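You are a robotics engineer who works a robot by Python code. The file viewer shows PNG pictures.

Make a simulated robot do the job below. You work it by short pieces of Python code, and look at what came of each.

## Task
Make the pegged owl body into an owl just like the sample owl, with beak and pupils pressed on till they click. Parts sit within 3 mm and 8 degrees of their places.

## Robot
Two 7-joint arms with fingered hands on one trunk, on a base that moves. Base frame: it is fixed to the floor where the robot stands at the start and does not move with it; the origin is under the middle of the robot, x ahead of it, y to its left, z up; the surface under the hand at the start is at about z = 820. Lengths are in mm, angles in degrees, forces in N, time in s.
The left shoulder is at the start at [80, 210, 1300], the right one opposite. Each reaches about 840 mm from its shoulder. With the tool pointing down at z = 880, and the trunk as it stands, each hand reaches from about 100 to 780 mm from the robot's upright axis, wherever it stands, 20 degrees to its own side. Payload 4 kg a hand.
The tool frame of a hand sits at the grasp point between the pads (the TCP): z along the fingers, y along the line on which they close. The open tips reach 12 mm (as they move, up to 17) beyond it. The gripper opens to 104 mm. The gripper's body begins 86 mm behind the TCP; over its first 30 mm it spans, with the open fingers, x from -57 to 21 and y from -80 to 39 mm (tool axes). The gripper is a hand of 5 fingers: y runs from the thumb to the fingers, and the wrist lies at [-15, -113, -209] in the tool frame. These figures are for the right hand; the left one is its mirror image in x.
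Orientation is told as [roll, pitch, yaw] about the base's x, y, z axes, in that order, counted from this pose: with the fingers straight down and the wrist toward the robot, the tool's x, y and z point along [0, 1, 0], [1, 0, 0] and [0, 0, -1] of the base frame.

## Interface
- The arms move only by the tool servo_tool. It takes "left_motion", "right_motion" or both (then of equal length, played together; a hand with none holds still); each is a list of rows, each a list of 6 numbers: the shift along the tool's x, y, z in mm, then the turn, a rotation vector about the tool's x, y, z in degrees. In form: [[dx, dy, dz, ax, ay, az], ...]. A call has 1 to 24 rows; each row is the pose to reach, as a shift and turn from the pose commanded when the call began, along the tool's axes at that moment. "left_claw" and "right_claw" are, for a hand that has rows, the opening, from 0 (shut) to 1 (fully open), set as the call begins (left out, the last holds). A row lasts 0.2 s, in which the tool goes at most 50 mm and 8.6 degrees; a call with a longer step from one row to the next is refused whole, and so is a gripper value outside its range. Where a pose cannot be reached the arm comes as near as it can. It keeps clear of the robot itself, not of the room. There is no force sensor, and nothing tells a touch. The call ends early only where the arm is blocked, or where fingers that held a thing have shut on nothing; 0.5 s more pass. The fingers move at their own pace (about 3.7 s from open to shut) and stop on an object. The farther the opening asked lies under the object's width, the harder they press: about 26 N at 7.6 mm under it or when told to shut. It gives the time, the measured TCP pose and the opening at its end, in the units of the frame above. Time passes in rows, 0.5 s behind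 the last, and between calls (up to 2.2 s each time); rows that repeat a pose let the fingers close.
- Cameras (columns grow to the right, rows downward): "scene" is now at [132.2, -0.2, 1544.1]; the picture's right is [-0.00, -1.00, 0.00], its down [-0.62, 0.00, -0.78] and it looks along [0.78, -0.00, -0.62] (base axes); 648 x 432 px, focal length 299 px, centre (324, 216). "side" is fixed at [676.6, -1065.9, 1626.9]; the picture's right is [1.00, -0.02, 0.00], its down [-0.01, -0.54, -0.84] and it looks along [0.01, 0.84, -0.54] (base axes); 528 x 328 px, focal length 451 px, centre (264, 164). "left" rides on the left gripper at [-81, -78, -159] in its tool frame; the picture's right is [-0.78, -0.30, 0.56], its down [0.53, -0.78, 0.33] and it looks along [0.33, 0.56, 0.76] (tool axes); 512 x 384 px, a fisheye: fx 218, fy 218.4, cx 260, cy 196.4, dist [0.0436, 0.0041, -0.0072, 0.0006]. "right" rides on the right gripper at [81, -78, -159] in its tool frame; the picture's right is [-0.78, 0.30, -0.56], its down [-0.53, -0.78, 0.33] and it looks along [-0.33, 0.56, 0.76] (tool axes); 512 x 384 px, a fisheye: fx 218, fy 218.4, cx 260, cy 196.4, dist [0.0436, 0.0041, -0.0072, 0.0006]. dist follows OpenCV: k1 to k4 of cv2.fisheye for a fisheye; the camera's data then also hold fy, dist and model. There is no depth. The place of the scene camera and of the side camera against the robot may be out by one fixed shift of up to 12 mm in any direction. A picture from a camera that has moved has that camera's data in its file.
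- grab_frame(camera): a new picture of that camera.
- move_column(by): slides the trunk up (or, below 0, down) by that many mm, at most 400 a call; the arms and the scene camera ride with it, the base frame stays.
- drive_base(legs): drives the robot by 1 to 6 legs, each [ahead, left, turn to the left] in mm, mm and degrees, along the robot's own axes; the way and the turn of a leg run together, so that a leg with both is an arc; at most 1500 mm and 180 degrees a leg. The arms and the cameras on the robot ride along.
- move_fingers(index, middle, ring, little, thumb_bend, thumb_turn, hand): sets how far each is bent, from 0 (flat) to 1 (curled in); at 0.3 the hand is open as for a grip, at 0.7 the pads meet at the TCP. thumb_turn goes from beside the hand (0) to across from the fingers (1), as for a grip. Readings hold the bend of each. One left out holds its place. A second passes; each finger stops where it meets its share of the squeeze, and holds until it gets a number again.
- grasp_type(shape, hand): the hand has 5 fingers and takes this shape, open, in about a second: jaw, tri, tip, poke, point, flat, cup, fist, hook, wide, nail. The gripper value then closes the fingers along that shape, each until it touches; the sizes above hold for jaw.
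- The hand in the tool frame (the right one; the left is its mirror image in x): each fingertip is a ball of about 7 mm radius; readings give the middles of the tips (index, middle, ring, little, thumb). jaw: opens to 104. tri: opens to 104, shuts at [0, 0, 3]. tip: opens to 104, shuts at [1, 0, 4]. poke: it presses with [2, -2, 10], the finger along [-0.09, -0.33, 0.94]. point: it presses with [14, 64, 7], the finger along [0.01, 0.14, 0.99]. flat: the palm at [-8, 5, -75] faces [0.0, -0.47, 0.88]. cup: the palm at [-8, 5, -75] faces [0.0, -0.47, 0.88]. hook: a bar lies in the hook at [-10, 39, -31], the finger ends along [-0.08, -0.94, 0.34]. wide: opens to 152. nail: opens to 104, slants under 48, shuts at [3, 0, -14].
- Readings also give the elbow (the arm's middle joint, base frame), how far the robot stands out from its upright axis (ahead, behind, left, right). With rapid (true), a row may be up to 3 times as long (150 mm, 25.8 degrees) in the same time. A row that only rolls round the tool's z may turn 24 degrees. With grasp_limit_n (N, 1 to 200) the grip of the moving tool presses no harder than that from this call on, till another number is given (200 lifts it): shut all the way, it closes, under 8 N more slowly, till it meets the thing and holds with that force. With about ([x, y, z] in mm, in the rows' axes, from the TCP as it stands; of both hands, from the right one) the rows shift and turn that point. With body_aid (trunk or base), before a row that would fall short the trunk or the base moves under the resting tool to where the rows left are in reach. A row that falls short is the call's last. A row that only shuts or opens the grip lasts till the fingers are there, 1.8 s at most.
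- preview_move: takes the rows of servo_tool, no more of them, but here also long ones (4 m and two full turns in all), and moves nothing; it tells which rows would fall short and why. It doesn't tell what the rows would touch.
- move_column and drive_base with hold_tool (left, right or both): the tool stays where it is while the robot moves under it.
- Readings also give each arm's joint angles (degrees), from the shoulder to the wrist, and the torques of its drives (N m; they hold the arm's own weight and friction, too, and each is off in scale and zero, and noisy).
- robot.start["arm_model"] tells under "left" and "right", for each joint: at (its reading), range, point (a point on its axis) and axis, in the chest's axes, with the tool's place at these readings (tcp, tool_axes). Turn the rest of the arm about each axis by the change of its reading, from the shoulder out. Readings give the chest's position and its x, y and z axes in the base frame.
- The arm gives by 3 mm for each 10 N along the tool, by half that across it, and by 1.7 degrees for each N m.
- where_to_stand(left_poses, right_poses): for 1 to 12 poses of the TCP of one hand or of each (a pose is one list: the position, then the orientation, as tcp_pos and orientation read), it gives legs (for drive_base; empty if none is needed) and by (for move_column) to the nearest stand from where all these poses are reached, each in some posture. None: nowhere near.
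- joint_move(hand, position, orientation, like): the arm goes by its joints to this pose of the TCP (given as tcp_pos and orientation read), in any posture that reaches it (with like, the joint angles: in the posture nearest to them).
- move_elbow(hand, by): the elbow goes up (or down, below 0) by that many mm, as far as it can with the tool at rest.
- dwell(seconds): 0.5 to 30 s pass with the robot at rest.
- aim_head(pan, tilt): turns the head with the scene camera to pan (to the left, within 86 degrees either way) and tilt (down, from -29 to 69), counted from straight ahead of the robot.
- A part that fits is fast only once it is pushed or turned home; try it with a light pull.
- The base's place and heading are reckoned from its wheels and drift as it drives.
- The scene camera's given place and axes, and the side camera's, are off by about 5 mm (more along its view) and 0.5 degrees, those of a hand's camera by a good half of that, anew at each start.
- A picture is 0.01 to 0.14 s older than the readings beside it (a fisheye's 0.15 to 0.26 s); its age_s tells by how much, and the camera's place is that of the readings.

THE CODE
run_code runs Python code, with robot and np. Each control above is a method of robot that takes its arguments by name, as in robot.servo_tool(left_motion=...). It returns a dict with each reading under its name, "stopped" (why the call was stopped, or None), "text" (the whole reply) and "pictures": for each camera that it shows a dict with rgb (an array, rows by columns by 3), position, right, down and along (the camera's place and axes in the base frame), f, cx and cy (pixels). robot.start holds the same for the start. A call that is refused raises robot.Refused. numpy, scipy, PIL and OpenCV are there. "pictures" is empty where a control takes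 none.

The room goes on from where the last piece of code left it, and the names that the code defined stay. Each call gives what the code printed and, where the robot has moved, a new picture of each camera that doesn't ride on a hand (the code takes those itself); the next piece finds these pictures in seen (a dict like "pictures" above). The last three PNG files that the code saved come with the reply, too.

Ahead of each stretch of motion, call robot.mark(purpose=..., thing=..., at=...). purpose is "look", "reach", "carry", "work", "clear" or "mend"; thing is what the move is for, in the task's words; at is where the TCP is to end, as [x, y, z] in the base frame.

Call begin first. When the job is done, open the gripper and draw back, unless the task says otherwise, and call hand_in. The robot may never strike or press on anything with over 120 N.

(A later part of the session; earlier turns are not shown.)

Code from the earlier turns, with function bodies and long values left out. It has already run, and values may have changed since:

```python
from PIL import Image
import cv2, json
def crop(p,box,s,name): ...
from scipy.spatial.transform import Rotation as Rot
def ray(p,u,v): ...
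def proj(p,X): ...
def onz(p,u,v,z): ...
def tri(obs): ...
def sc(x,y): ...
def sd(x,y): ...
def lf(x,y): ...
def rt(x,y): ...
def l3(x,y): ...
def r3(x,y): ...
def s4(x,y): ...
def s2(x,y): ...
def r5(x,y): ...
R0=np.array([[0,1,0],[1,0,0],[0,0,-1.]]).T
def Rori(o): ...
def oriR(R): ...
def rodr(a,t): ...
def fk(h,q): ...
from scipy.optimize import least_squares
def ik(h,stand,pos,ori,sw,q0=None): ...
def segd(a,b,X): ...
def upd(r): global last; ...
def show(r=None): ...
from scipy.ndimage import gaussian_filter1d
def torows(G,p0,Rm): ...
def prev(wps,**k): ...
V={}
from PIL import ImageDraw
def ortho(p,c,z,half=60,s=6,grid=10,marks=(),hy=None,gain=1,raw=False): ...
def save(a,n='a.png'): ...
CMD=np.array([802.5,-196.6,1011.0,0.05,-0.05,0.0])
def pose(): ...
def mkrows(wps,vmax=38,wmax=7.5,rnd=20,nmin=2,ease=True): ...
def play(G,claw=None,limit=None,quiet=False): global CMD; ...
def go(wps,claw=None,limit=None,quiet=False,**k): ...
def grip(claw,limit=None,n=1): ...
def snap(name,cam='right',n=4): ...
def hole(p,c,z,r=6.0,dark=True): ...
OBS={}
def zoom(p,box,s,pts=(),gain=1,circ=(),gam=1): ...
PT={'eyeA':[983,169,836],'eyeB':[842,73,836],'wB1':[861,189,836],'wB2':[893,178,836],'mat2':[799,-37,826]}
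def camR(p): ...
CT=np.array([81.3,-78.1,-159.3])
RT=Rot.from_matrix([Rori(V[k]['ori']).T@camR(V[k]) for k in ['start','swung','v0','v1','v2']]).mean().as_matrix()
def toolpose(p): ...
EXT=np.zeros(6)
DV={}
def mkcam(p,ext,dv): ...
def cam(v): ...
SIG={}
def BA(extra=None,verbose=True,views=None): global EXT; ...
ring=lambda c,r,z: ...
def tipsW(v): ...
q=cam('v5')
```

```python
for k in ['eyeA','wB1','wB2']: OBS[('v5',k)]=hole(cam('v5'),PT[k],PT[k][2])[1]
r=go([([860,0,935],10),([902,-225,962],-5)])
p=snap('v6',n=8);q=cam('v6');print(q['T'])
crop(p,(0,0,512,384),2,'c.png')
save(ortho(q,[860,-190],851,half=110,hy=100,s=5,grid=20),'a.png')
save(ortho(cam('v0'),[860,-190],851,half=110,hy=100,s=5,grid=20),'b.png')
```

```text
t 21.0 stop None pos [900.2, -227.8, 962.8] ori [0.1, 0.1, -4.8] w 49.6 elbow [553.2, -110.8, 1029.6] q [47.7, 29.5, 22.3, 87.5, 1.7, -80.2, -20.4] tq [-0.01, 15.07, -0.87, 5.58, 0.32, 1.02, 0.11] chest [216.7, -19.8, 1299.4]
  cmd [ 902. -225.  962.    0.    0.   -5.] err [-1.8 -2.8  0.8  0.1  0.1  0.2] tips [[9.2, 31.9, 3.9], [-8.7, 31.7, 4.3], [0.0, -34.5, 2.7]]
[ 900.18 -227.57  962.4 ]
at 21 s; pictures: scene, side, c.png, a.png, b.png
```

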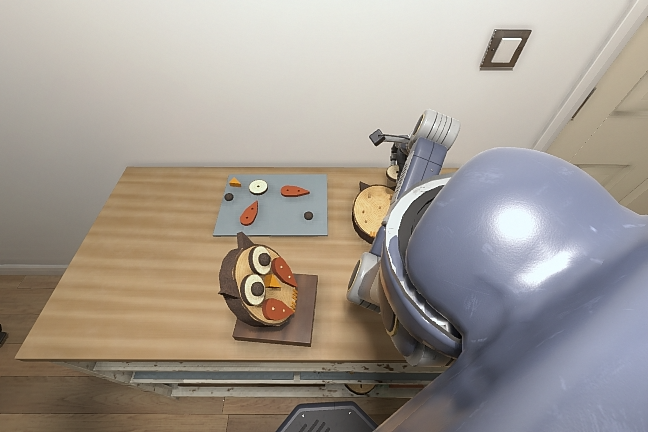

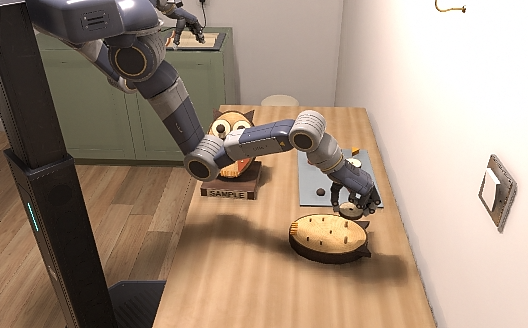

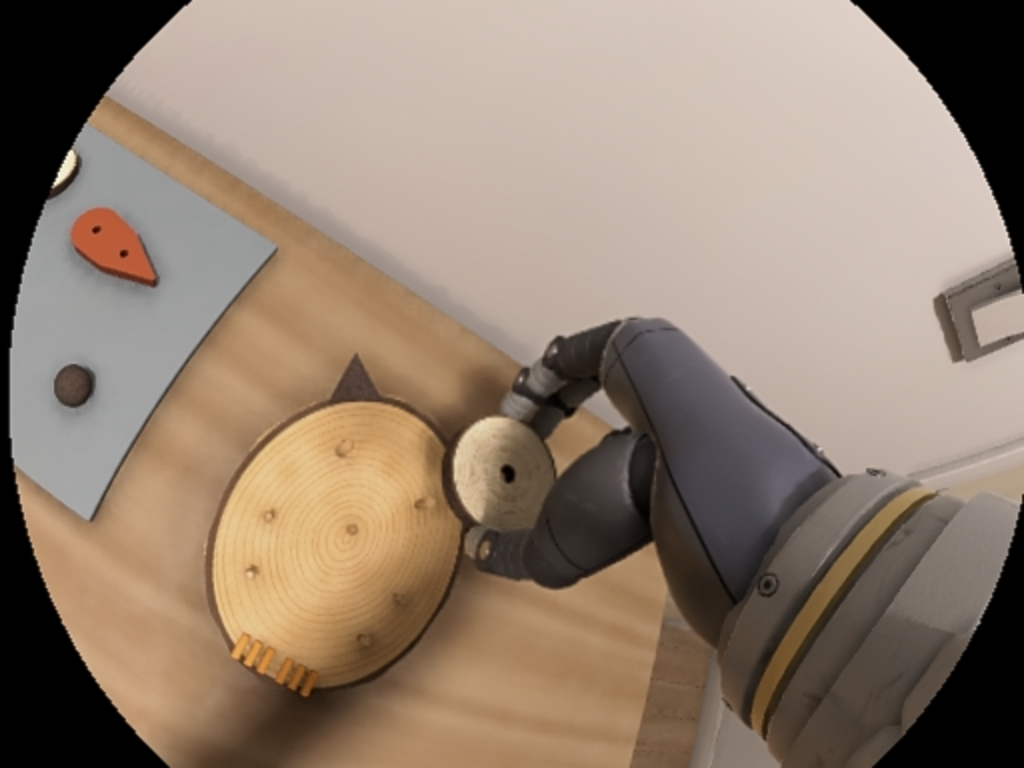

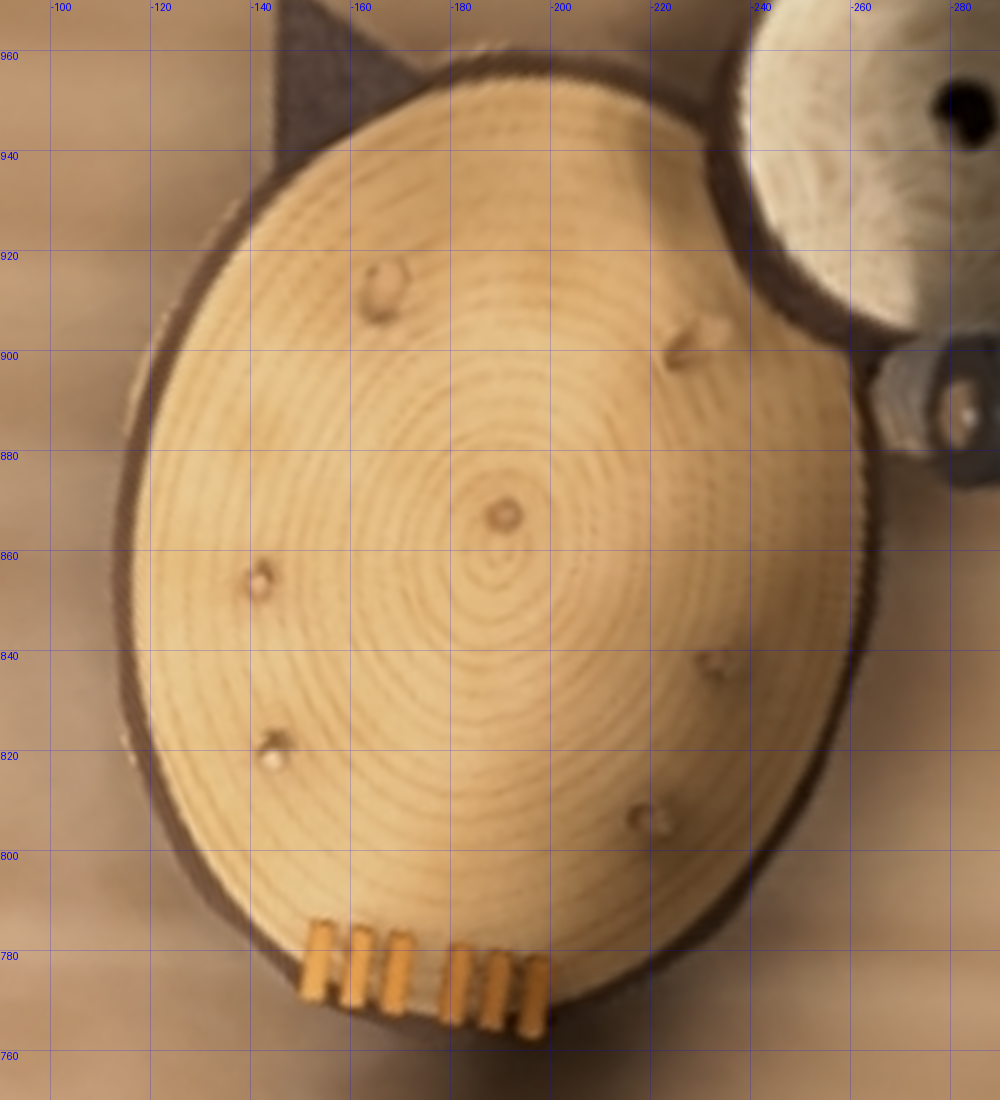

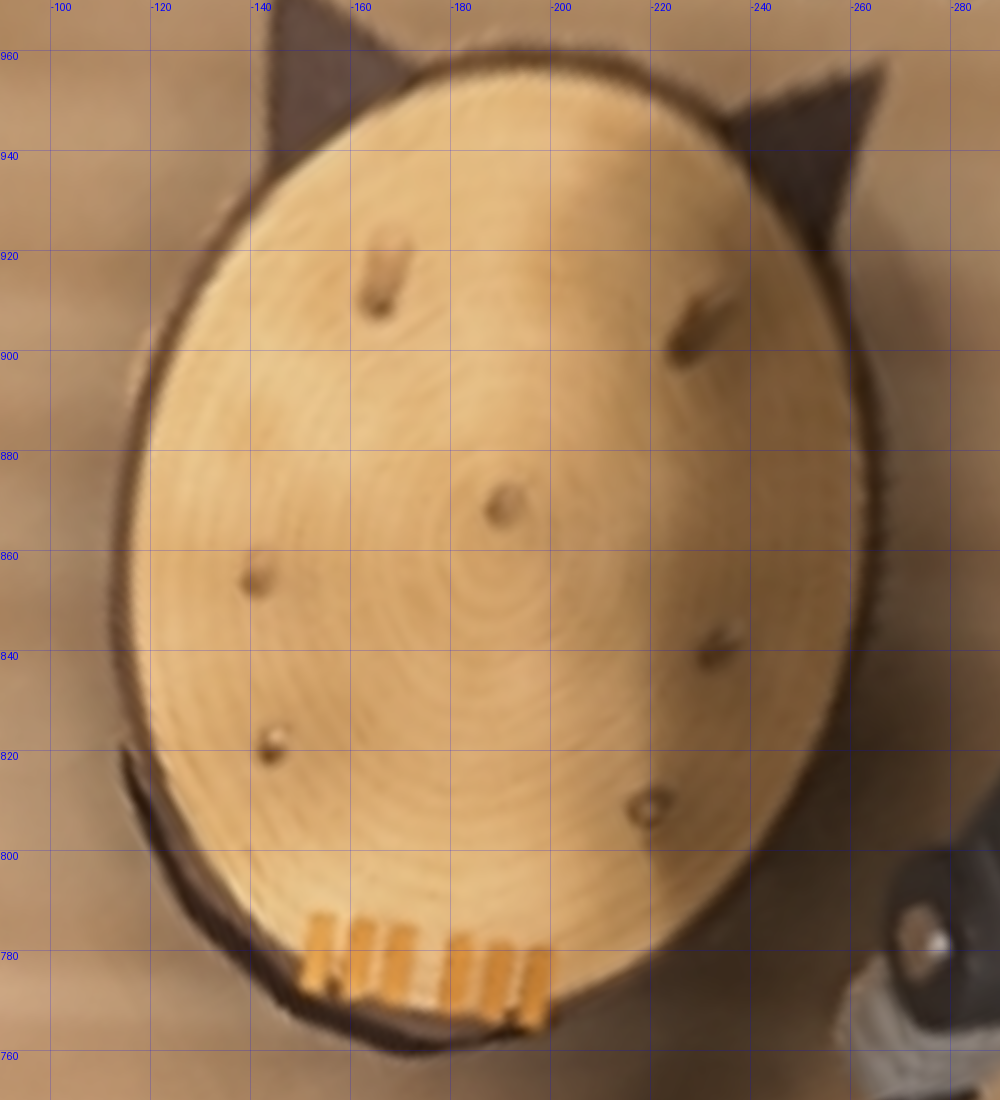

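```python
from scipy.ndimage import gaussian_filter, map_coordinates
def toolcam(v):
    q=dict(V[v]);Rc=R0@Rot.from_rotvec(np.radians(EXT[3:6])).as_matrix()@RT
    q.update(position=R0@(CT+EXT[:3]),right=Rc[:,0],down=Rc[:,1],along=Rc[:,2],T=np.zeros(3),R=R0);return q
def samp_(g,uv): return map_coordinates(g,[uv[...,1],uv[...,0]],order=3,mode='nearest')
def discedge(q,c,z,r=27.8,angs=None,w=2.5):
    g=q['rgb'].astype(float)@[.3,.4,.3];out=[]
    for t in (np.radians(np.arange(0,360,6)) if angs is None else np.radians(angs)):
        rr=r+np.arange(-w,w+.01,.05);X=np.stack([c[0]+rr*np.cos(t),c[1]+rr*np.sin(t),np.full_like(rr,z)],1);uv=proj(q,X)
        d=np.gradient(gaussian_filter1d(samp_(g,uv),6));i=d.argmin()
        if 8<i<len(rr)-8 and d[i]<-.6: out.append(uv[i])
    return np.array(out)
def fitcirc(q,uv,z):
    X=np.array([onz(q,u,v,z) for u,v in uv])
    s=least_squares(lambda x:np.hypot(X[:,0]-x[0],X[:,1]-x[1])-x[2],[X[:,0].mean(),X[:,1].mean(),np.std(X[:,:2],0).sum()*.7],loss='soft_l1',f_scale=.15)
    return s.x,np.median(np.abs(s.fun)).round(2),len(uv)
vis=np.arange(-75,140,4)
for v in ['v4','v5','v6']:
    q=toolcam(v);c=hole(q,[0,0],-5.3)[0];print(v,c,fitcirc(q,discedge(q,c,-5.3,angs=vis),-5.3))
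# body registration
ZB=853.
PEG0={'EL':(907.6,-165.3),'ER':(898.5,-226),'B':(866.6,-190),'L1':(853.5,-141.8),'L2':(820.3,-144.6),'R1':(838.3,-231.5),'R2':(807.2,-218.5)}
HAND=np.array([(512,384),(512,100),(300,140),(262,165),(240,195),(222,215),(216,240),(224,262),(226,290),(262,303),(300,300),(345,330),(345,384)],np.int32)
def hmask(poly=None,extra=()):
    m=np.ones((384,512),np.uint8);cv2.fillPoly(m,[HAND if poly is None else np.array(poly,np.int32)],0)
    for e in extra: cv2.fillPoly(m,[np.array(e,np.int32)],0)
    return m
def feat(q,X,Y,z,m,pegs,parts=()):
    uv=proj(q,np.stack([X,Y,np.full_like(X,z)],-1)).astype(np.float32)
    a=cv2.remap(q['rgb'].astype(np.float32),uv[...,0],uv[...,1],cv2.INTER_CUBIC);g=np.log(np.maximum(a@[.4,.4,.2],5))
    M=cv2.remap(m,uv[...,0],uv[...,1],cv2.INTER_NEAREST)>0;o=q['position']
    for c,r,h in [(c,6,22 if k[0]=='E' else 11) for k,c in pegs.items()]+list(parts):
        for hh in np.linspace(0,h,5):
            e=o[:2]+(np.array(c[:2])-o[:2])*(o[2]-z)/(o[2]-z-hh);M&=np.hypot(X-e[0],Y-e[1])>r
    return g,M
def hp(g,M,s1=1.0,s2=6):
    Mf=M.astype(float);return np.tanh((gaussian_filter(g,s1)-gaussian_filter(g*Mf,s2)/np.maximum(gaussian_filter(Mf,s2),1e-3))/.12)
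GX,GY=np.meshgrid(np.arange(755,970,.5),np.arange(-280,-100,.5),indexing='ij')
BC=np.array([860.5,-188.8]);ca,sa=np.cos(np.radians(-9)),np.sin(np.radians(-9))
BU=(GX-BC[0])*ca+(GY-BC[1])*sa;BV=-(GX-BC[0])*sa+(GY-BC[1])*ca
INS=((BU/96.5)**2+(BV/74.5)**2<1)&(BU>-76)
REFCAM=cam('v6');gR,MR=feat(REFCAM,GX,GY,ZB,hmask(),PEG0);MR&=INS
VP={'b%d'%i:BC+np.array(d) for i,d in enumerate([(0,0),(55,0),(-55,0),(0,50),(0,-50),(40,40),(-40,40),(-40,-35),(40,-40)])}
for k,c in VP.items(): OBS[('v6',k)]=proj(REFCAM,[*c,ZB]);PT[k]=np.r_[c,ZB]
def ref2w(c):
    A=np.array([np.r_[VP[k],1] for k in VP]);B=np.array([PT[k] for k in VP]);return np.r_[c[:2],1]@np.linalg.lstsq(A,B,rcond=None)[0]
def regbody(v,m=None,parts=(),name=None,init=(0,0),store=True):
    q=cam(v);z=PT['b0'][2];off=ref2w(BC)[:2]-BC+np.array(init)
    g,M=feat(q,GX+off[0],GY+off[1],z,hmask() if m is None else m,{k:np.array(c)+off for k,c in PEG0.items()},parts)
    M&=MR;x=np.zeros(4)
    for s1,s2 in [(4,14),(2,8),(1.,6)]:
        A=hp(gR,M,s1,s2);Me=cv2.erode(M.astype(np.uint8),np.ones((3,3)))>0;I,J=np.nonzero(Me);I=I[::2];J=J[::2]
        cx,cy=GX[Me].mean(),GY[Me].mean()
        W=lambda x,X,Y:(X+off[0]+x[0]+(x[2]*(X-cx)-x[3]*(Y-cy))/100,Y+off[1]+x[1]+(x[3]*(X-cx)+x[2]*(Y-cy))/100)
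        for it in range(4):
            B=hp(feat(q,*W(x,GX,GY),z,hmask(),{})[0],M,s1,s2);gx,gy=np.gradient((A+B)/2,.5)
            dx,dy=(GX[I,J]-cx)/100,(GY[I,J]-cy)/100;a,b=gx[I,J],gy[I,J];Jm=np.stack([a,b,a*dx+b*dy,-a*dy+b*dx],1);e=(A-B)[I,J];w=1/(1+(e/.25)**2)
            x=x+np.linalg.lstsq(Jm*w[:,None],e*w,rcond=None)[0]
    print(v,'reg',x,'ncc',np.corrcoef(A[Me],B[Me])[0,1].round(3),'n',Me.sum()//4)
    from scipy.ndimage import distance_transform_edt
    DT=distance_transform_edt(~M)*.5
    if store:
      for k,c in VP.items():
        OBS.pop((v,k),None)
        if DT[int((c[0]-755)*2),int((c[1]+280)*2)]<8: OBS[(v,k)]=proj(q,[*W(x,*c),z])
    if name: save((np.clip(np.hstack([(A*M)[::-1,::-1],(B*M)[::-1,::-1]])*127+128,0,255)).astype(np.uint8),name)
    return lambda c:np.r_[W(x,c[0],c[1]),z]
regbody('v0',hmask([(512,384),(512,100),(258,165),(256,250),(218,290),(218,320),(345,384)]),name='a.png')
PT['wA1']=np.array([964,78,834.5]);PT['wA2']=np.array([961,44,834.5])
for v in ['v0','v6']:
    for k in ['wA1','wA2']: c,uv,d=hole(cam(v),PT[k],834.5);OBS[(v,k)]=uv;print(v,k,c,d)
def cons(X):
    r=[(X['eyeA'][2]-X['eyeB'][2])/.2,(X['wB1'][2]-X['wB2'][2])/.1,(X['wA1'][2]-X['wA2'][2])/.1,(X['wA1'][2]-X['wB1'][2])/.2]
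    return r+[(X[k][2]-X['b0'][2])/.1 for k in VP if k!='b0' and k in X]
BA(cons)
```

```text
v4 [0.95 0.52] (array([ 0.77,  0.66, 27.18]), np.float64(0.14), 54)
v5 [0.94 0.41] (array([ 0.54,  0.71, 27.28]), np.float64(0.16), 54)
v6 [ 1.33 -0.21] (array([ 0.93,  0.53, 26.99]), np.float64(0.17), 50)
v0 reg [0.5  0.35 0.14 0.45] ncc 0.915 n 18151
v0 wA1 [963.51  77.21] 6.195454014695048
v0 wA2 [959.64  43.42] 6.233137727112375
v6 wA1 [962.3  76.3] 6.058209435532789
v6 wA2 [958.28  42.5 ] 5.8477676541246675
cost 16.609214663982016 66 ext [-0.15  0.08  0.02  0.16 -0.04 -0.1 ] [1.42 1.43 1.5  0.14 0.12 0.15]
v0 [-0.2  -0.46 -0.31 -0.07  0.09 -0.02] T-cmd [-1.24 -0.09  0.59] T-read [-0.74  0.51  0.19] [ 0.06  0.11 -0.01]
v1 [ 0.43  0.15  0.11  0.04 -0.06 -0.02] T-cmd [-1.74  0.97 -1.21] T-read [-1.24  0.87 -0.21] [ 0.3  -0.04 14.97]
v2 [ 0.53 -0.45  0.46  0.01  0.   -0.03] T-cmd [-1.54 -1.32  0.37] T-read [ 0.46 -0.62  0.27] [ 0.27 -0.13 14.95]
v4 [ 0.2  -0.32  0.72  0.02  0.   -0.06] T-cmd [-1.2  -0.95  1.27] T-read [-0.2   0.75 -0.83] [ 0.27  0.06 15.03]
v5 [-0.57  0.38 -0.56 -0.03  0.03  0.14] T-cmd [-1.77 -0.97 -0.17] T-read [-0.07 -0.27 -0.07] [ 0.31  0.07 15.07]
v6 [ 0.25 -0.01  0.1   0.03 -0.03  0.04] T-cmd [-1.57 -2.58  0.5 ] T-read [ 0.23  0.22 -0.3 ] [ 0.18  0.11 -4.81]
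b0 [ 860.44 -188.29  851.41] [1.71 1.57 1.99] rms 0.01
b1 [ 915.72 -188.27  851.41] [1.85 1.66 2.  ] rms 0.05
b2 [ 805.14 -188.32  851.42] [1.62 1.48 1.99] rms 0.05
b3 [ 860.45 -138.02  851.41] [1.7  1.55 1.99] rms 0.03
b4 [ 860.43 -238.53  851.42] [1.73 1.63 2.  ] rms 0.03
b5 [ 900.67 -148.07  851.41] [1.8  1.62 1.99] rms 0.05
b6 [ 820.22 -148.09  851.41] [1.63 1.49 1.99] rms 0.04
b7 [ 820.23 -223.49  851.42] [1.66 1.54 2.  ] rms 0.04
b8 [ 900.63 -228.46  851.41] [1.83 1.68 2.  ] rms 0.04
eyeA [982.69 168.68 834.73] [2.08 1.84 1.67] rms 0.07
eyeB [842.33  72.2  834.75] [1.64 1.56 1.66] rms 0.05
mat2 [799.13 -37.6  823.27] [1.68 1.62 2.  ] rms 0.16
wA1 [962.26  76.92 835.17] [1.98 1.8  1.77] rms 0.02
wA2 [958.21  43.14 835.17] [1.95 1.76 1.77] rms 0.04
wB1 [861.18 189.   835.15] [1.79 1.66 1.77] rms 0.03
wB2 [893.08 177.77 835.15] [1.89 1.7  1.76] rms 0.05
at 21 s; pictures: a.png
```

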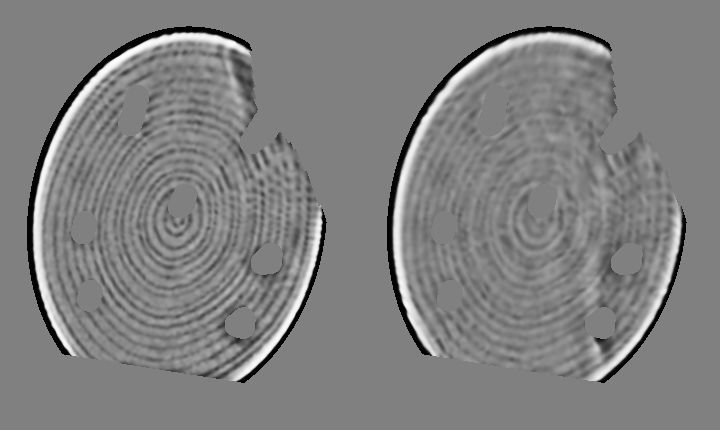

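```python
def pegmodel(B,ang,e=(36.8,30.8),w1=(-20.4,45.6),w2=(-53.0,37.5)):
    a=np.radians(ang);u=np.array([np.cos(a),np.sin(a)]);v=np.array([-np.sin(a),np.cos(a)]);B=np.array(B)
    return {'EL':B+e[0]*u+e[1]*v,'ER':B+e[0]*u-e[1]*v,'B':B,'L1':B+w1[0]*u+w1[1]*v,'R1':B+w1[0]*u-w1[1]*v,'L2':B+w2[0]*u+w2[1]*v,'R2':B+w2[0]*u-w2[1]*v}
PEG=pegmodel((866.4,-189.7),-9.3)
def pegtile(q,c,z,r,h,half=12,s=14,draw=True):
    o=q['position'];e=o[:2]+(c[:2]-o[:2])*(o[2]-z)/(o[2]-z-h);m=(c[:2]+e)/2
    a,X,Y=ortho(q,m,z,half=half,s=s,raw=True);a=a.astype(float);lo,hi=np.percentile(a,[.2,99.8],axis=(0,1));a=np.clip((a-lo)/(hi-lo)*255,0,255).astype(np.uint8)
    im=Image.fromarray(a);d=ImageDraw.Draw(im)
    if draw:
      for cc,rr,col in [(c,r,(0,255,0)),(e,r*(o[2]-z)/(o[2]-z-h),(255,0,0))]:
        for t in np.arange(0,6.28,.3):
            u,v=(m[1]+half-cc[1]-rr*np.sin(t))*s,(m[0]+half-cc[0]-rr*np.cos(t))*s;d.ellipse([u-1,v-1,u+1,v+1],fill=col)
    return np.array(im)
def pegsheet(vs,ks,name,**kw):
    save(np.vstack([np.hstack([pegtile(cam(v),ref2w(PEG[k]),PT['b0'][2],3 if k[0]=='E' else 2.3,20 if k[0]=='E' else 9,**kw) for k in ks]) for v in vs]),name)
pegsheet(['v6','v0'],['EL','ER','B'],'a.png');pegsheet(['v6','v0'],['L1','L2','R1','R2'],'b.png')
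print({k:ref2w(c) for k,c in PEG.items()})
```

```text
{'EL': array([ 907.89, -164.59,  851.41]), 'ER': array([ 897.87, -225.7 ,  851.41]), 'B': array([ 866.37, -189.19,  851.41]), 'L1': array([ 853.55, -140.65,  851.41]), 'R1': array([ 838.71, -231.12,  851.42]), 'L2': array([ 819.89, -143.4 ,  851.41]), 'R2': array([ 807.69, -217.8 ,  851.42])}
at 21 s; pictures: a.png, b.png
```

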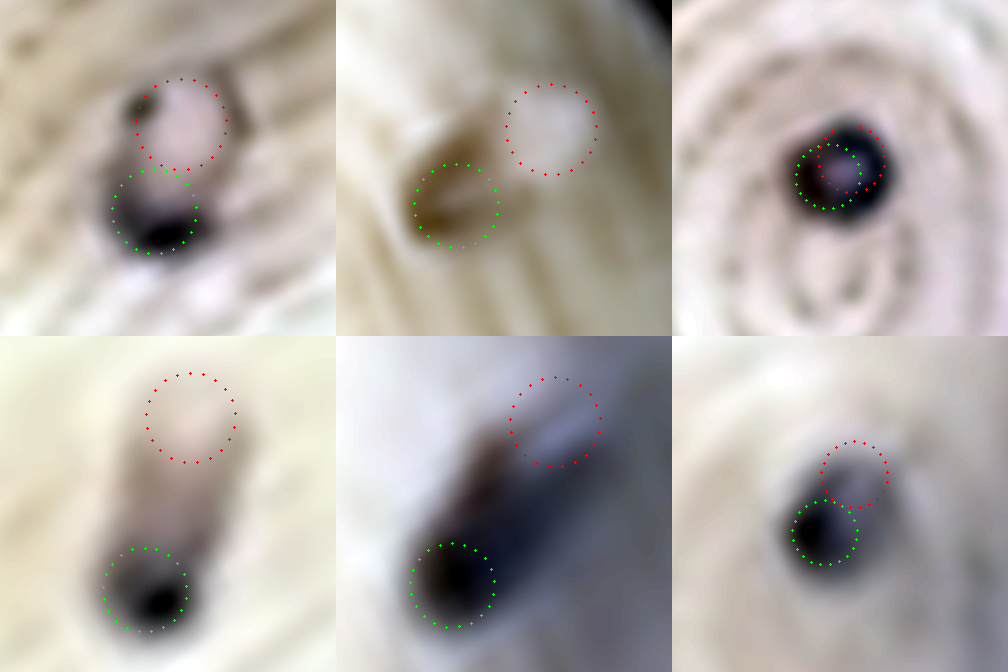

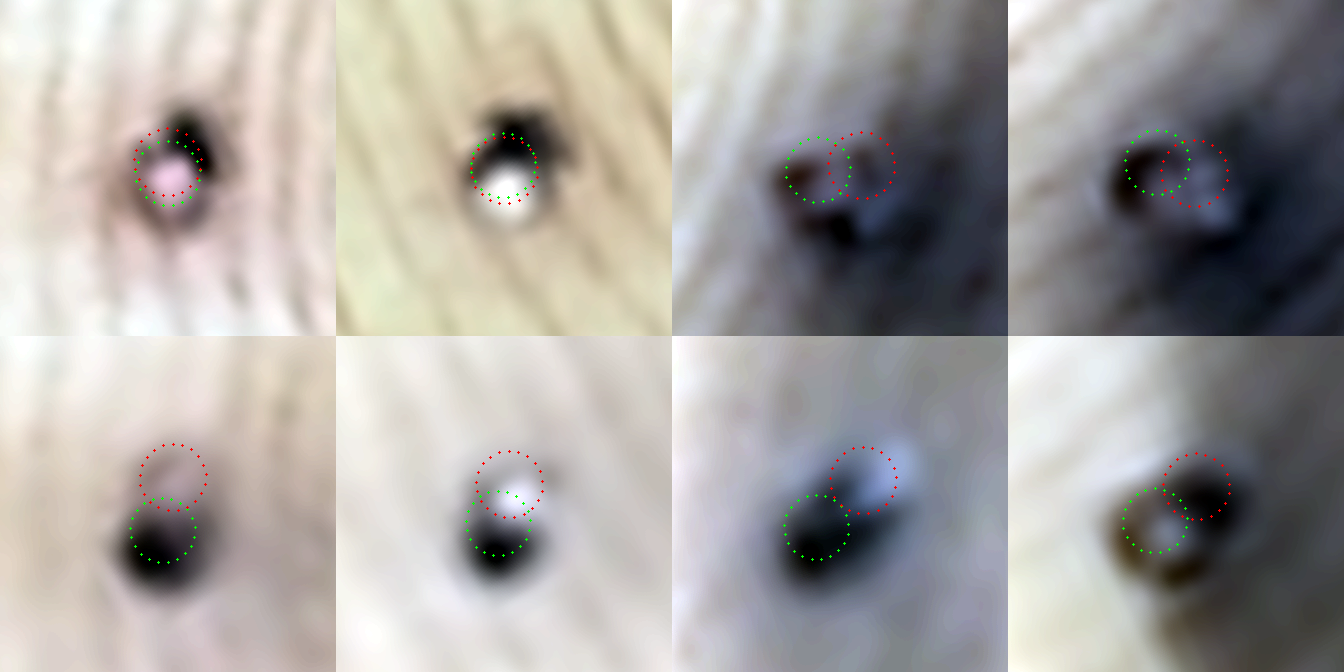

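```python
PEG=pegmodel((866.4,-189.9),-9.3,w1=(-21.4,45.5),w2=(-54.1,37.4))
r=go([([898.5,-223.8,892],[-0.2,-0.1,-5])],vmax=22)
p=snap('v7',n=8);q=cam('v7')
f=regbody('v7',name='b.png')
for k in ['wA1','wA2']: c,uv,d=hole(q,PT[k],835);OBS[('v7',k)]=uv;print(k,c-PT[k][:2],d)
BA(cons,verbose=False);print(EXT,PT['b0'],PT['eyeB'])
def eyecheck(v,k,dz):
    q=cam(v);t=toolcam(v);c=hole(t,[0,0],-dz)[0];cc=fitcirc(t,discedge(t,c,-dz,angs=vis),-dz);print('in hand',c,cc)
    Wc=q['T']+q['R']@R0.T@np.r_[cc[0][:2],-dz];pg=ref2w(PEG[k]);print('T',q['T'],oriR(q['R']),'eye top centre',Wc,'peg',pg,'move',pg[:2]-Wc[:2]);return pg[:2]-Wc[:2]
dz=cam('v4')['T'][2]-PT['eyeB'][2];print(dz)
d=eyecheck('v7','ER',dz);q=cam('v7')
save(ortho(q,[870,-200],PT['b0'][2],half=100,hy=100,s=5,grid=20,marks=[(*ref2w(c)[:2],3) for c in PEG.values()]),'a.png')
```

```text
t 22.4 stop None pos [897.8, -225.8, 889.6] ori [-0.4, -0.1, -4.8] w 49.6 elbow [519.1, -106.8, 1017.2] q [46.6, 23.0, 22.9, 81.1, 3.7, -67.2, -21.1] tq [0.16, 14.62, -0.77, 5.69, 0.29, 0.99, 0.11] chest [216.7, -19.8, 1299.4]
  cmd [ 898.5 -223.8  892.    -0.2   -0.1   -5. ] err [-0.7 -2.  -2.4 -0.2  0.   0.2] tips [[9.2, 31.9, 3.9], [-8.7, 31.7, 4.3], [0.0, -34.5, 2.7]]
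v7 reg [ 0.18  0.03 -1.78  0.03] ncc 0.966 n 15261
wA1 [-3.09 -7.33] 5.883823783234167
wA2 [-2.98 -5.88] 5.969441300361773
[ 0.08  0.78  0.04  0.2   0.05 -0.03] [ 861.62 -188.67  848.3 ] [843.1   72.58 833.74]
6.726360956737835
in hand [1.55 0.75] (array([ 1.41,  1.21, 27.13]), np.float64(0.17), 53)
T [ 898.43 -225.28  891.93] [ 0.1  -0.08 -4.82] eye top centre [ 899.95 -224.18  885.21] peg [ 899.29 -226.63  848.3 ] move [-0.65 -2.45]
at 22 s; pictures: scene, side, b.png, a.png
```

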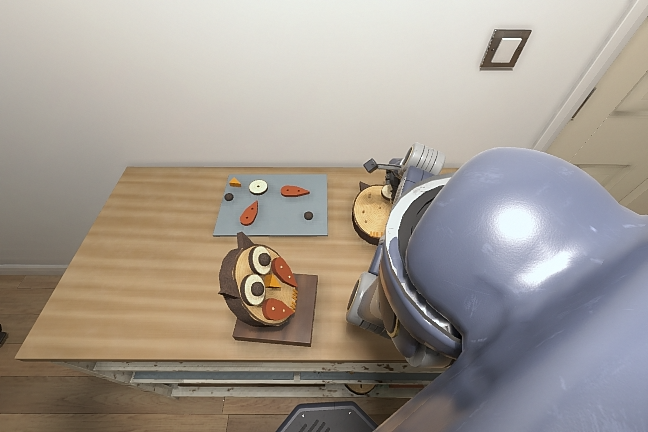

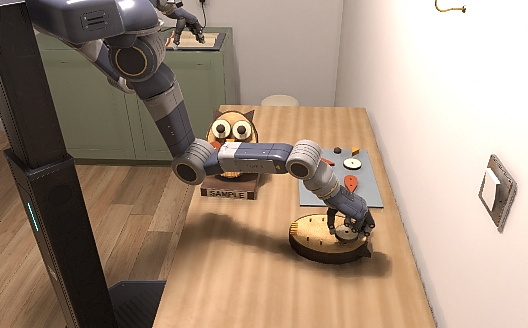

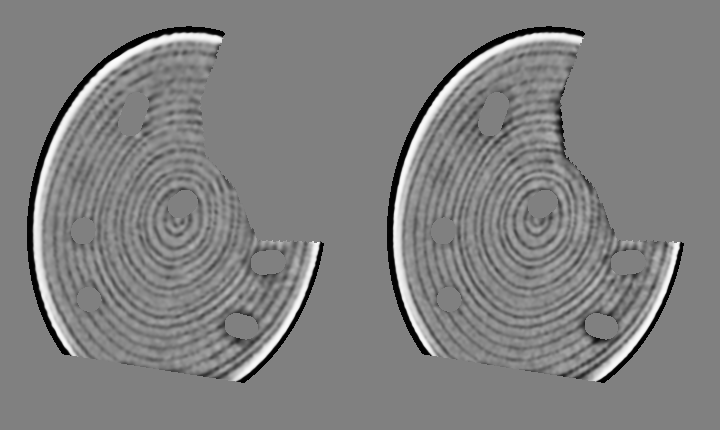

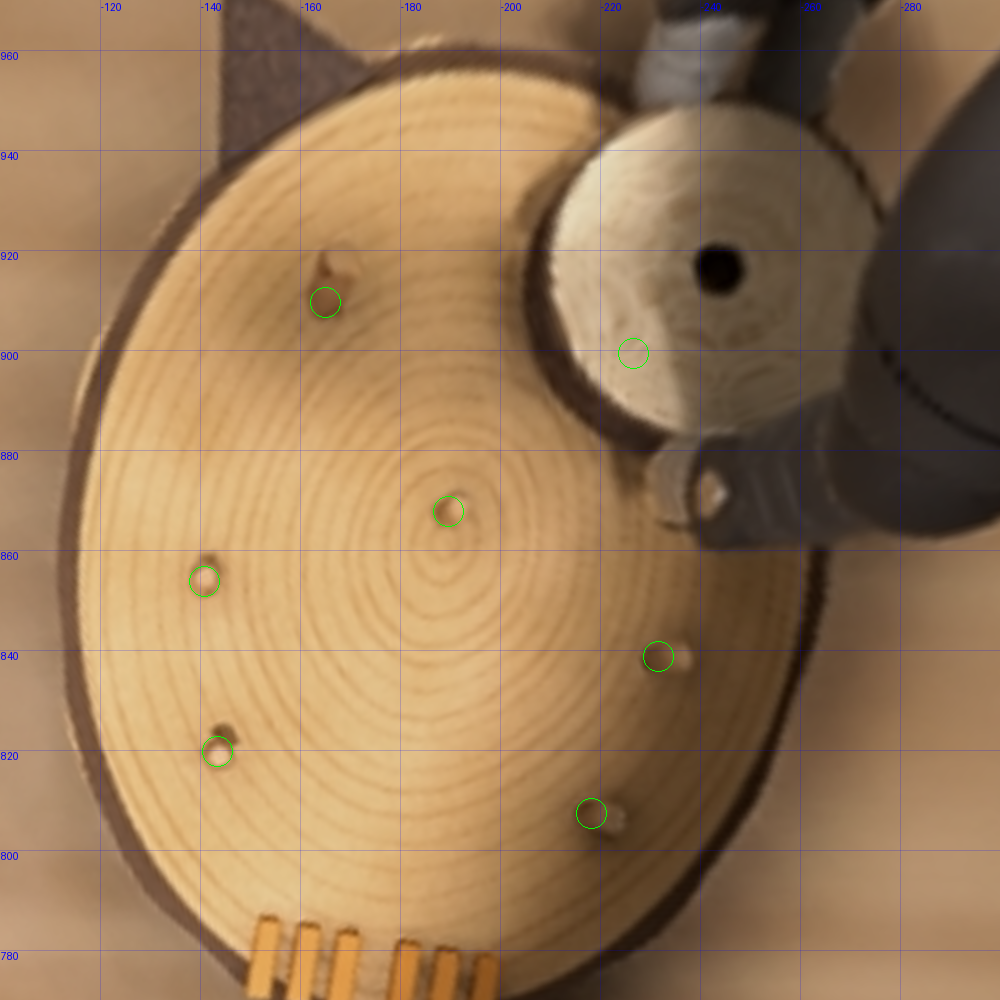

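```python
rr=[robot.grab_frame(camera='right') for i in range(3)];print([(x['text'],x['pictures']['right']['age_s'],x['pictures']['right']['position']) for x in rr],V['v7']['position'])
p=snap('v7b',n=8);DV['v7b']=DV['v7'].copy()
regbody('v7b',store=False);regbody('v7')
for v in ['v7','v7b']:
  for k in ['wA1','wA2']: c,uv,d=hole(cam(v),PT[k],PT[k][2]);print(v,k,uv,OBS[('v7',k)])
BA(cons)
crop(p,(0,0,512,384),2,'c.png')
```

```text
[('taken', 0.217, array([ 827.7, -136.8, 1047.9])), ('taken', 0.217, array([ 827.7, -136.8, 1047.9])), ('taken', 0.217, array([ 827.7, -136.8, 1047.9]))] [ 827.7 -136.8 1047.9]
v7b reg [-0.05  0.28  1.1   0.03] ncc 0.965 n 15328
v7 reg [-0.05  0.28  1.1   0.02] ncc 0.965 n 15328
v7 wA1 [41.53 79.24] [41.54 79.24]
v7 wA2 [56.07 91.72] [56.07 91.72]
v7b wA1 [41.54 79.23] [41.54 79.24]
v7b wA2 [56.07 91.71] [56.07 91.72]
cost 41.61615556673371 87 ext [ 0.07  0.83  0.04  0.2   0.06 -0.04] [1.41 1.49 1.5  0.14 0.12 0.14]
v0 [-0.4  -0.61 -0.69 -0.13  0.11 -0.07] T-cmd [-1.43 -0.25  0.2 ] T-read [-0.93  0.35 -0.2 ] [-0.01  0.13 -0.06]
v1 [ 0.48  0.19  0.11  0.03 -0.05 -0.03] T-cmd [-1.69  1.   -1.21] T-read [-1.19  0.9  -0.21] [ 0.3  -0.04 14.97]
v2 [ 0.51 -0.37  0.3  -0.01  0.01 -0.03] T-cmd [-1.56 -1.24  0.22] T-read [ 0.44 -0.54  0.12] [ 0.25 -0.12 14.96]
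v4 [ 0.13 -0.27  0.62  0.01  0.01 -0.05] T-cmd [-1.27 -0.9   1.16] T-read [-0.27  0.8  -0.94] [ 0.27  0.07 15.04]
v5 [-0.55  0.43 -0.57 -0.03  0.04  0.13] T-cmd [-1.74 -0.92 -0.18] T-read [-0.04 -0.22 -0.08] [ 0.31  0.07 15.06]
v6 [ 0.61 -0.3  -0.5  -0.08 -0.07  0.06] T-cmd [-1.21 -2.87 -0.1 ] T-read [ 0.59 -0.07 -0.9 ] [ 0.07  0.07 -4.79]
v7 [-0.5   0.09  2.82  0.44 -0.01 -0.  ] T-cmd [-0.08 -1.51  0.09] T-read [0.62 0.49 2.49] [ 0.08 -0.09 -4.83]
b0 [ 861.71 -188.61  848.34] [1.66 1.51 1.93] rms 0.02
b1 [ 917.39 -188.63  848.33] [1.79 1.59 1.93] rms 0.04
b2 [ 806.02 -188.6   848.34] [1.58 1.42 1.93] rms 0.05
b3 [ 861.74 -137.98  848.34] [1.66 1.5  1.93] rms 0.03
b4 [ 861.64 -239.28  848.34] [1.67 1.55 1.93] rms 0.03
b5 [ 902.23 -148.13  848.33] [1.75 1.56 1.93] rms 0.04
b6 [ 821.23 -148.1   848.34] [1.59 1.44 1.93] rms 0.04
b7 [ 821.19 -224.04  848.34] [1.6  1.47 1.93] rms 0.05
b8 [ 902.16 -229.18  848.34] [1.75 1.6  1.93] rms 0.03
eyeA [984.14 169.29 833.7 ] [2.11 1.81 1.67] rms 0.07
eyeB [843.16  72.62 833.76] [1.67 1.53 1.66] rms 0.07
mat2 [799.6  -37.22 822.55] [1.68 1.59 2.02] rms 0.2
wA1 [963.78  77.3  833.62] [1.98 1.77 1.76] rms 0.06
wA2 [959.59  43.54 833.62] [1.95 1.73 1.76] rms 0.04
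wB1 [862.59 190.05 833.66] [1.84 1.66 1.75] rms 0.03
wB2 [894.65 178.69 833.67] [1.93 1.69 1.75] rms 0.05
at 22 s; pictures: c.png
```

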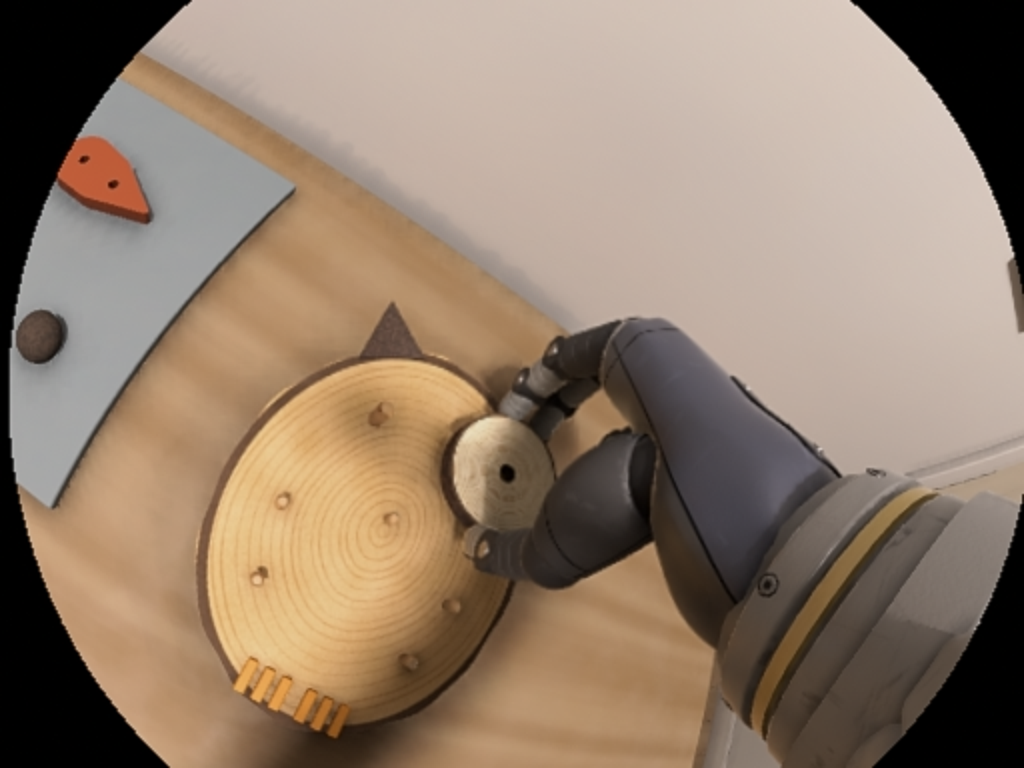

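```python
def settle(t=.5):
    r=upd(robot.dwell(seconds=t));m=np.r_[r['right_tcp_pos'],r['right_orientation']];print('settled',r['time'],'err',m-CMD,'w',r['right_gripper_width'],'tq',r['right_joint torques']);return r
settle()
p=snap('v8',n=6);print(p['position'],p['age_s'])
regbody('v8')
for k in ['wA1','wA2']: c,uv,d=hole(cam('v8'),PT[k],PT[k][2]);OBS[('v8',k)]=uv;print(k,uv,c-PT[k][:2])
for k in [k for k in OBS if k[0]=='v7']: del OBS[k]
BA(cons)
dz=cam('v4')['T'][2]-PT['eyeB'][2];print(dz)
d=eyecheck('v8','ER',dz)
```

```text
settled 22.9 err [-0.6 -2.  -2.2 -0.2 -0.1  0.2] w 49.6 tq [0.53, 14.9, -0.56, 5.97, 0.39, 0.91, 0.06]
[ 827.7 -136.7 1048.1] 0.225
v8 reg [ 0.41 -0.28  1.39  0.08] ncc 0.961 n 15290
wA1 [40.76 76.34] [ 0.43 -0.49]
wA2 [55.55 88.93] [ 0.51 -0.47]
cost 20.873710847091907 87 ext [-0.18  0.11 -0.01  0.17 -0.04 -0.04] [1.4  1.4  1.5  0.13 0.11 0.14]
v0 [-0.3  -0.63 -0.41 -0.08  0.09 -0.04] T-cmd [-1.33 -0.26  0.48] T-read [-0.83  0.34  0.08] [ 0.04  0.11 -0.03]
v1 [ 0.46  0.17  0.11  0.03 -0.05 -0.02] T-cmd [-1.71  0.99 -1.21] T-read [-1.21  0.89 -0.21] [ 0.3  -0.04 14.97]
v2 [ 0.54 -0.45  0.36 -0.    0.01 -0.03] T-cmd [-1.53 -1.31  0.28] T-read [ 0.47 -0.61  0.18] [ 0.26 -0.12 14.95]
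v4 [ 0.17 -0.32  0.65  0.01  0.01 -0.06] T-cmd [-1.23 -0.95  1.2 ] T-read [-0.23  0.75 -0.9 ] [ 0.27  0.07 15.03]
v5 [-0.56  0.4  -0.57 -0.03  0.04  0.13] T-cmd [-1.75 -0.95 -0.18] T-read [-0.05 -0.25 -0.08] [ 0.31  0.07 15.07]
v6 [ 0.47 -0.34 -0.05 -0.02 -0.06  0.05] T-cmd [-1.34 -2.91  0.34] T-read [ 0.46 -0.11 -0.46] [ 0.14  0.08 -4.8 ]
v8 [-0.52  0.28  0.5   0.08  0.   -0.01] T-cmd [-0.02 -1.28 -1.96] T-read [0.58 0.72 0.24] [-0.3  -0.14 -4.83]
b0 [ 860.81 -189.    850.08] [1.57 1.5  1.81] rms 0.01
b1 [ 916.31 -189.    850.08] [1.68 1.59 1.81] rms 0.05
b2 [ 805.31 -189.    850.08] [1.5  1.42 1.81] rms 0.04
b3 [ 860.82 -138.54  850.08] [1.56 1.5  1.81] rms 0.04
b4 [ 860.75 -239.47  850.09] [1.58 1.54 1.81] rms 0.03
b5 [ 901.18 -148.63  850.08] [1.64 1.56 1.81] rms 0.05
b6 [ 820.45 -148.63  850.08] [1.51 1.44 1.81] rms 0.04
b7 [ 820.45 -224.31  850.08] [1.52 1.46 1.81] rms 0.05
b8 [ 901.13 -229.4   850.08] [1.65 1.59 1.81] rms 0.04
eyeA [983.38 168.49 834.2 ] [2.01 1.8  1.65] rms 0.07
eyeB [842.59  71.92 834.24] [1.59 1.52 1.65] rms 0.06
mat2 [799.13 -37.93 823.  ] [1.61 1.58 2.  ] rms 0.19
wA1 [963.    76.65 834.29] [1.88 1.76 1.73] rms 0.03
wA2 [958.91  42.86 834.29] [1.85 1.72 1.73] rms 0.03
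wB1 [861.8  189.12 834.3 ] [1.74 1.64 1.73] rms 0.03
wB2 [893.82 177.8  834.3 ] [1.83 1.66 1.73] rms 0.05
6.262309142334175
in hand [0.85 0.39] (array([ 0.73,  0.77, 27.12]), np.float64(0.15), 52)
T [ 898.48 -225.08  890.04] [-0.3  -0.14 -4.83] eye top centre [ 899.29 -224.41  883.78] peg [ 898.35 -226.8   850.08] move [-0.94 -2.39]
at 23 s; pictures: scene, side
```

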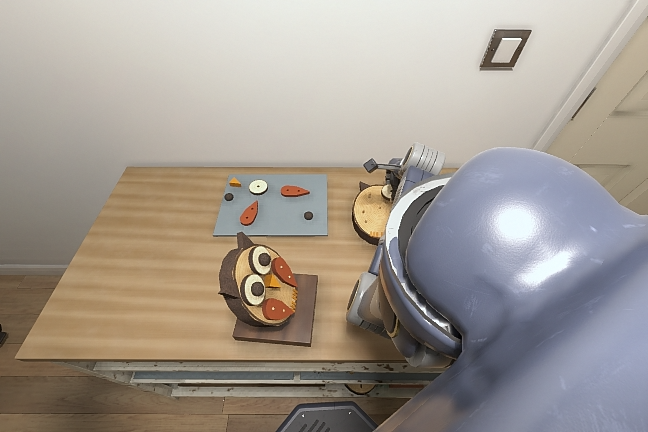

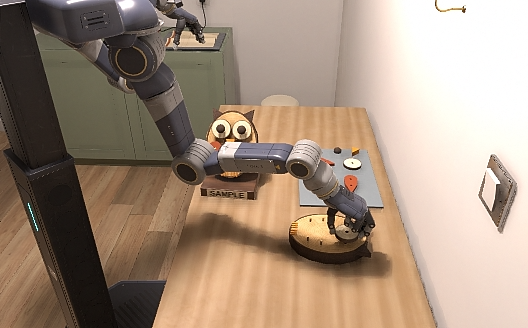

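```python
LOOSE={'v1':3,'v2':2,'v5':2,'v6':3}
def BA(extra=None,verbose=True,views=None):
    global EXT
    from collections import Counter
    ob={k:u for k,u in OBS.items() if views is None or k[0] in views}
    cnt=Counter(k for v,k in ob);ob={k:u for k,u in ob.items() if cnt[k[1]]>1 and k[1] in PT}
    vs=sorted({v for v,k in ob},key=list(V).index);ks=sorted({k for v,k in ob})
    x0=np.r_[EXT,np.concatenate([DV.get(v,np.zeros(6)) for v in vs]),np.concatenate([PT[k] for k in ks])].astype(float)
    nv=len(vs);TP=[toolpose(V[v]) for v in vs];t0=np.array([a for a,b in TP]);Rv=np.array([b for a,b in TP]);tr=np.array([V[v]['tcp'] for v in vs])
    L=np.array([LOOSE.get(v,1) for v in vs])[:,None];iv=np.array([vs.index(v) for v,k in ob]);ikk=np.array([ks.index(k) for v,k in ob]);U=np.array(list(ob.values()));sg=np.array([SIG.get(k,.15) for v,k in ob])[:,None]
    I3=dict(V['v0']);I3.update(position=np.zeros(3),right=np.eye(3)[0],down=np.eye(3)[1],along=np.eye(3)[2])
    def f(x):
        ext=x[:6];dv=x[6:6+6*nv].reshape(-1,6);X=x[6+6*nv:].reshape(-1,3)
        T=t0+dv[:,:3];R=Rot.from_rotvec(np.radians(dv[:,3:])).as_matrix()@Rv;Rc=R@Rot.from_rotvec(np.radians(ext[3:])).as_matrix()@RT;C=T+R@(CT+ext[:3])
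        D=np.einsum('nji,nj->ni',Rc[iv],X[ikk]-C[iv])
        res=[ext[:3]/1.5,ext[3:]/.25,(dv[:,:3]/.55/L).ravel(),(dv[:,3:]/.08/L).ravel(),((T-tr)/.55/L).ravel(),((proj(I3,D)-U)/sg).ravel()]
        if extra: res.append(np.array(extra(dict(zip(ks,X)))))
        return np.concatenate(res)
    s=least_squares(f,x0,loss='soft_l1',f_scale=2,max_nfev=30);x=s.x;sd_=np.sqrt(np.diag(np.linalg.inv(s.jac.T@s.jac)))
    EXT=x[:6]
    for i,v in enumerate(vs): DV[v]=x[6+6*i:12+6*i]
    for i,k in enumerate(ks): PT[k]=x[6+6*nv+3*i:9+6*nv+3*i]
    print('cost',round(s.cost,1),len(s.fun)-len(x),'ext',EXT,'b0',PT['b0'],'eyeB',PT['eyeB'],'dv',vs[-1],DV[vs[-1]])
    if verbose:
        print(sd_[:6])
        for v in vs: q=cam(v);print(v,DV[v],'T-cmd',q['T']-V[v]['cmd'][:3],'T-read',q['T']-V[v]['tcp'],oriR(q['R']))
        for i,k in enumerate(ks): print(k,PT[k],sd_[6+6*nv+3*i:9+6*nv+3*i])
def go(wps,claw=None,limit=None,quiet=False,hold=1,**k):
    G=mkrows(wps,**k);return play(np.vstack([G]+[G[-1:]]*hold),claw,limit,quiet)
def obsmat(v,ks):
    for k in ks: c,uv,d=hole(cam(v),PT[k],PT[k][2]);OBS[(v,k)]=uv;print(k,c-PT[k][:2],round(d,1),end='; ')
    print()
BA(cons,False);dz=cam('v4')['T'][2]-PT['eyeB'][2];d=eyecheck('v8','ER',dz)
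r=go([(CMD[:3]+[d[0],d[1],0],[0,0,-5])],vmax=5)
snap('v9');regbody('v9');obsmat('v9',['wA1','wA2']);BA(cons,False);dz=cam('v4')['T'][2]-PT['eyeB'][2];d=eyecheck('v9','ER',dz)
save(zoom(cam('v9'),(200,170,310,300),7,gam=.7),'a.png')
```

```text
cost 14.5 87 ext [-0.22 -0.07 -0.01  0.24 -0.05  0.  ] b0 [ 860.5  -189.32  849.84] eyeB [842.4   71.69 834.  ] dv v8 [-0.37  0.06  0.43  0.06 -0.01  0.01]
in hand [0.56 0.09] (array([ 0.44,  0.49, 27.17]), np.float64(0.16), 52)
T [ 898.64 -225.3   889.97] [-0.31 -0.16 -4.82] eye top centre [ 899.13 -224.89  883.25] peg [ 898.02 -227.12  849.84] move [-1.11 -2.23]
t 23.5 stop None pos [896.0, -227.2, 889.9] ori [0.1, -0.1, -4.9] w 49.6 elbow [518.2, -106.6, 1017.2] q [46.8, 22.9, 23.1, 81.3, 4.2, -67.5, -21.4] tq [0.49, 15.38, -0.57, 5.64, 0.36, 0.86, 0.07] chest [216.6, -19.8, 1299.4]
  cmd [ 897.39 -226.03  892.      0.      0.     -5.  ] err [-1.39 -1.17 -2.1   0.1  -0.1   0.1 ] tips [[9.2, 31.9, 3.9], [-8.7, 31.7, 4.3], [0.0, -34.5, 2.7]]
v9 reg [-0.89 -0.22  0.45  0.14] ncc 0.961 n 15214
wA1 [-0.48 -0.19] 6.2; wA2 [-0.65 -0.29] 6.0; 
cost 22.0 108 ext [-0.01 -0.36  0.02  0.33 -0.08  0.09] b0 [ 859.34 -189.45  849.81] eyeB [841.72  71.5  833.89] dv v9 [ 0.29  0.24  0.52 -0.09  0.02 -0.  ]
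in hand [-0.05  0.05] (array([-0.2 ,  0.47, 27.16]), np.float64(0.16), 53)
T [ 897.07 -226.5   889.71] [ 0.09 -0.1  -4.85] eye top centre [ 896.92 -226.    882.85] peg [ 896.75 -227.24  849.81] move [-0.17 -1.25]
at 24 s; pictures: scene, side, a.png
```

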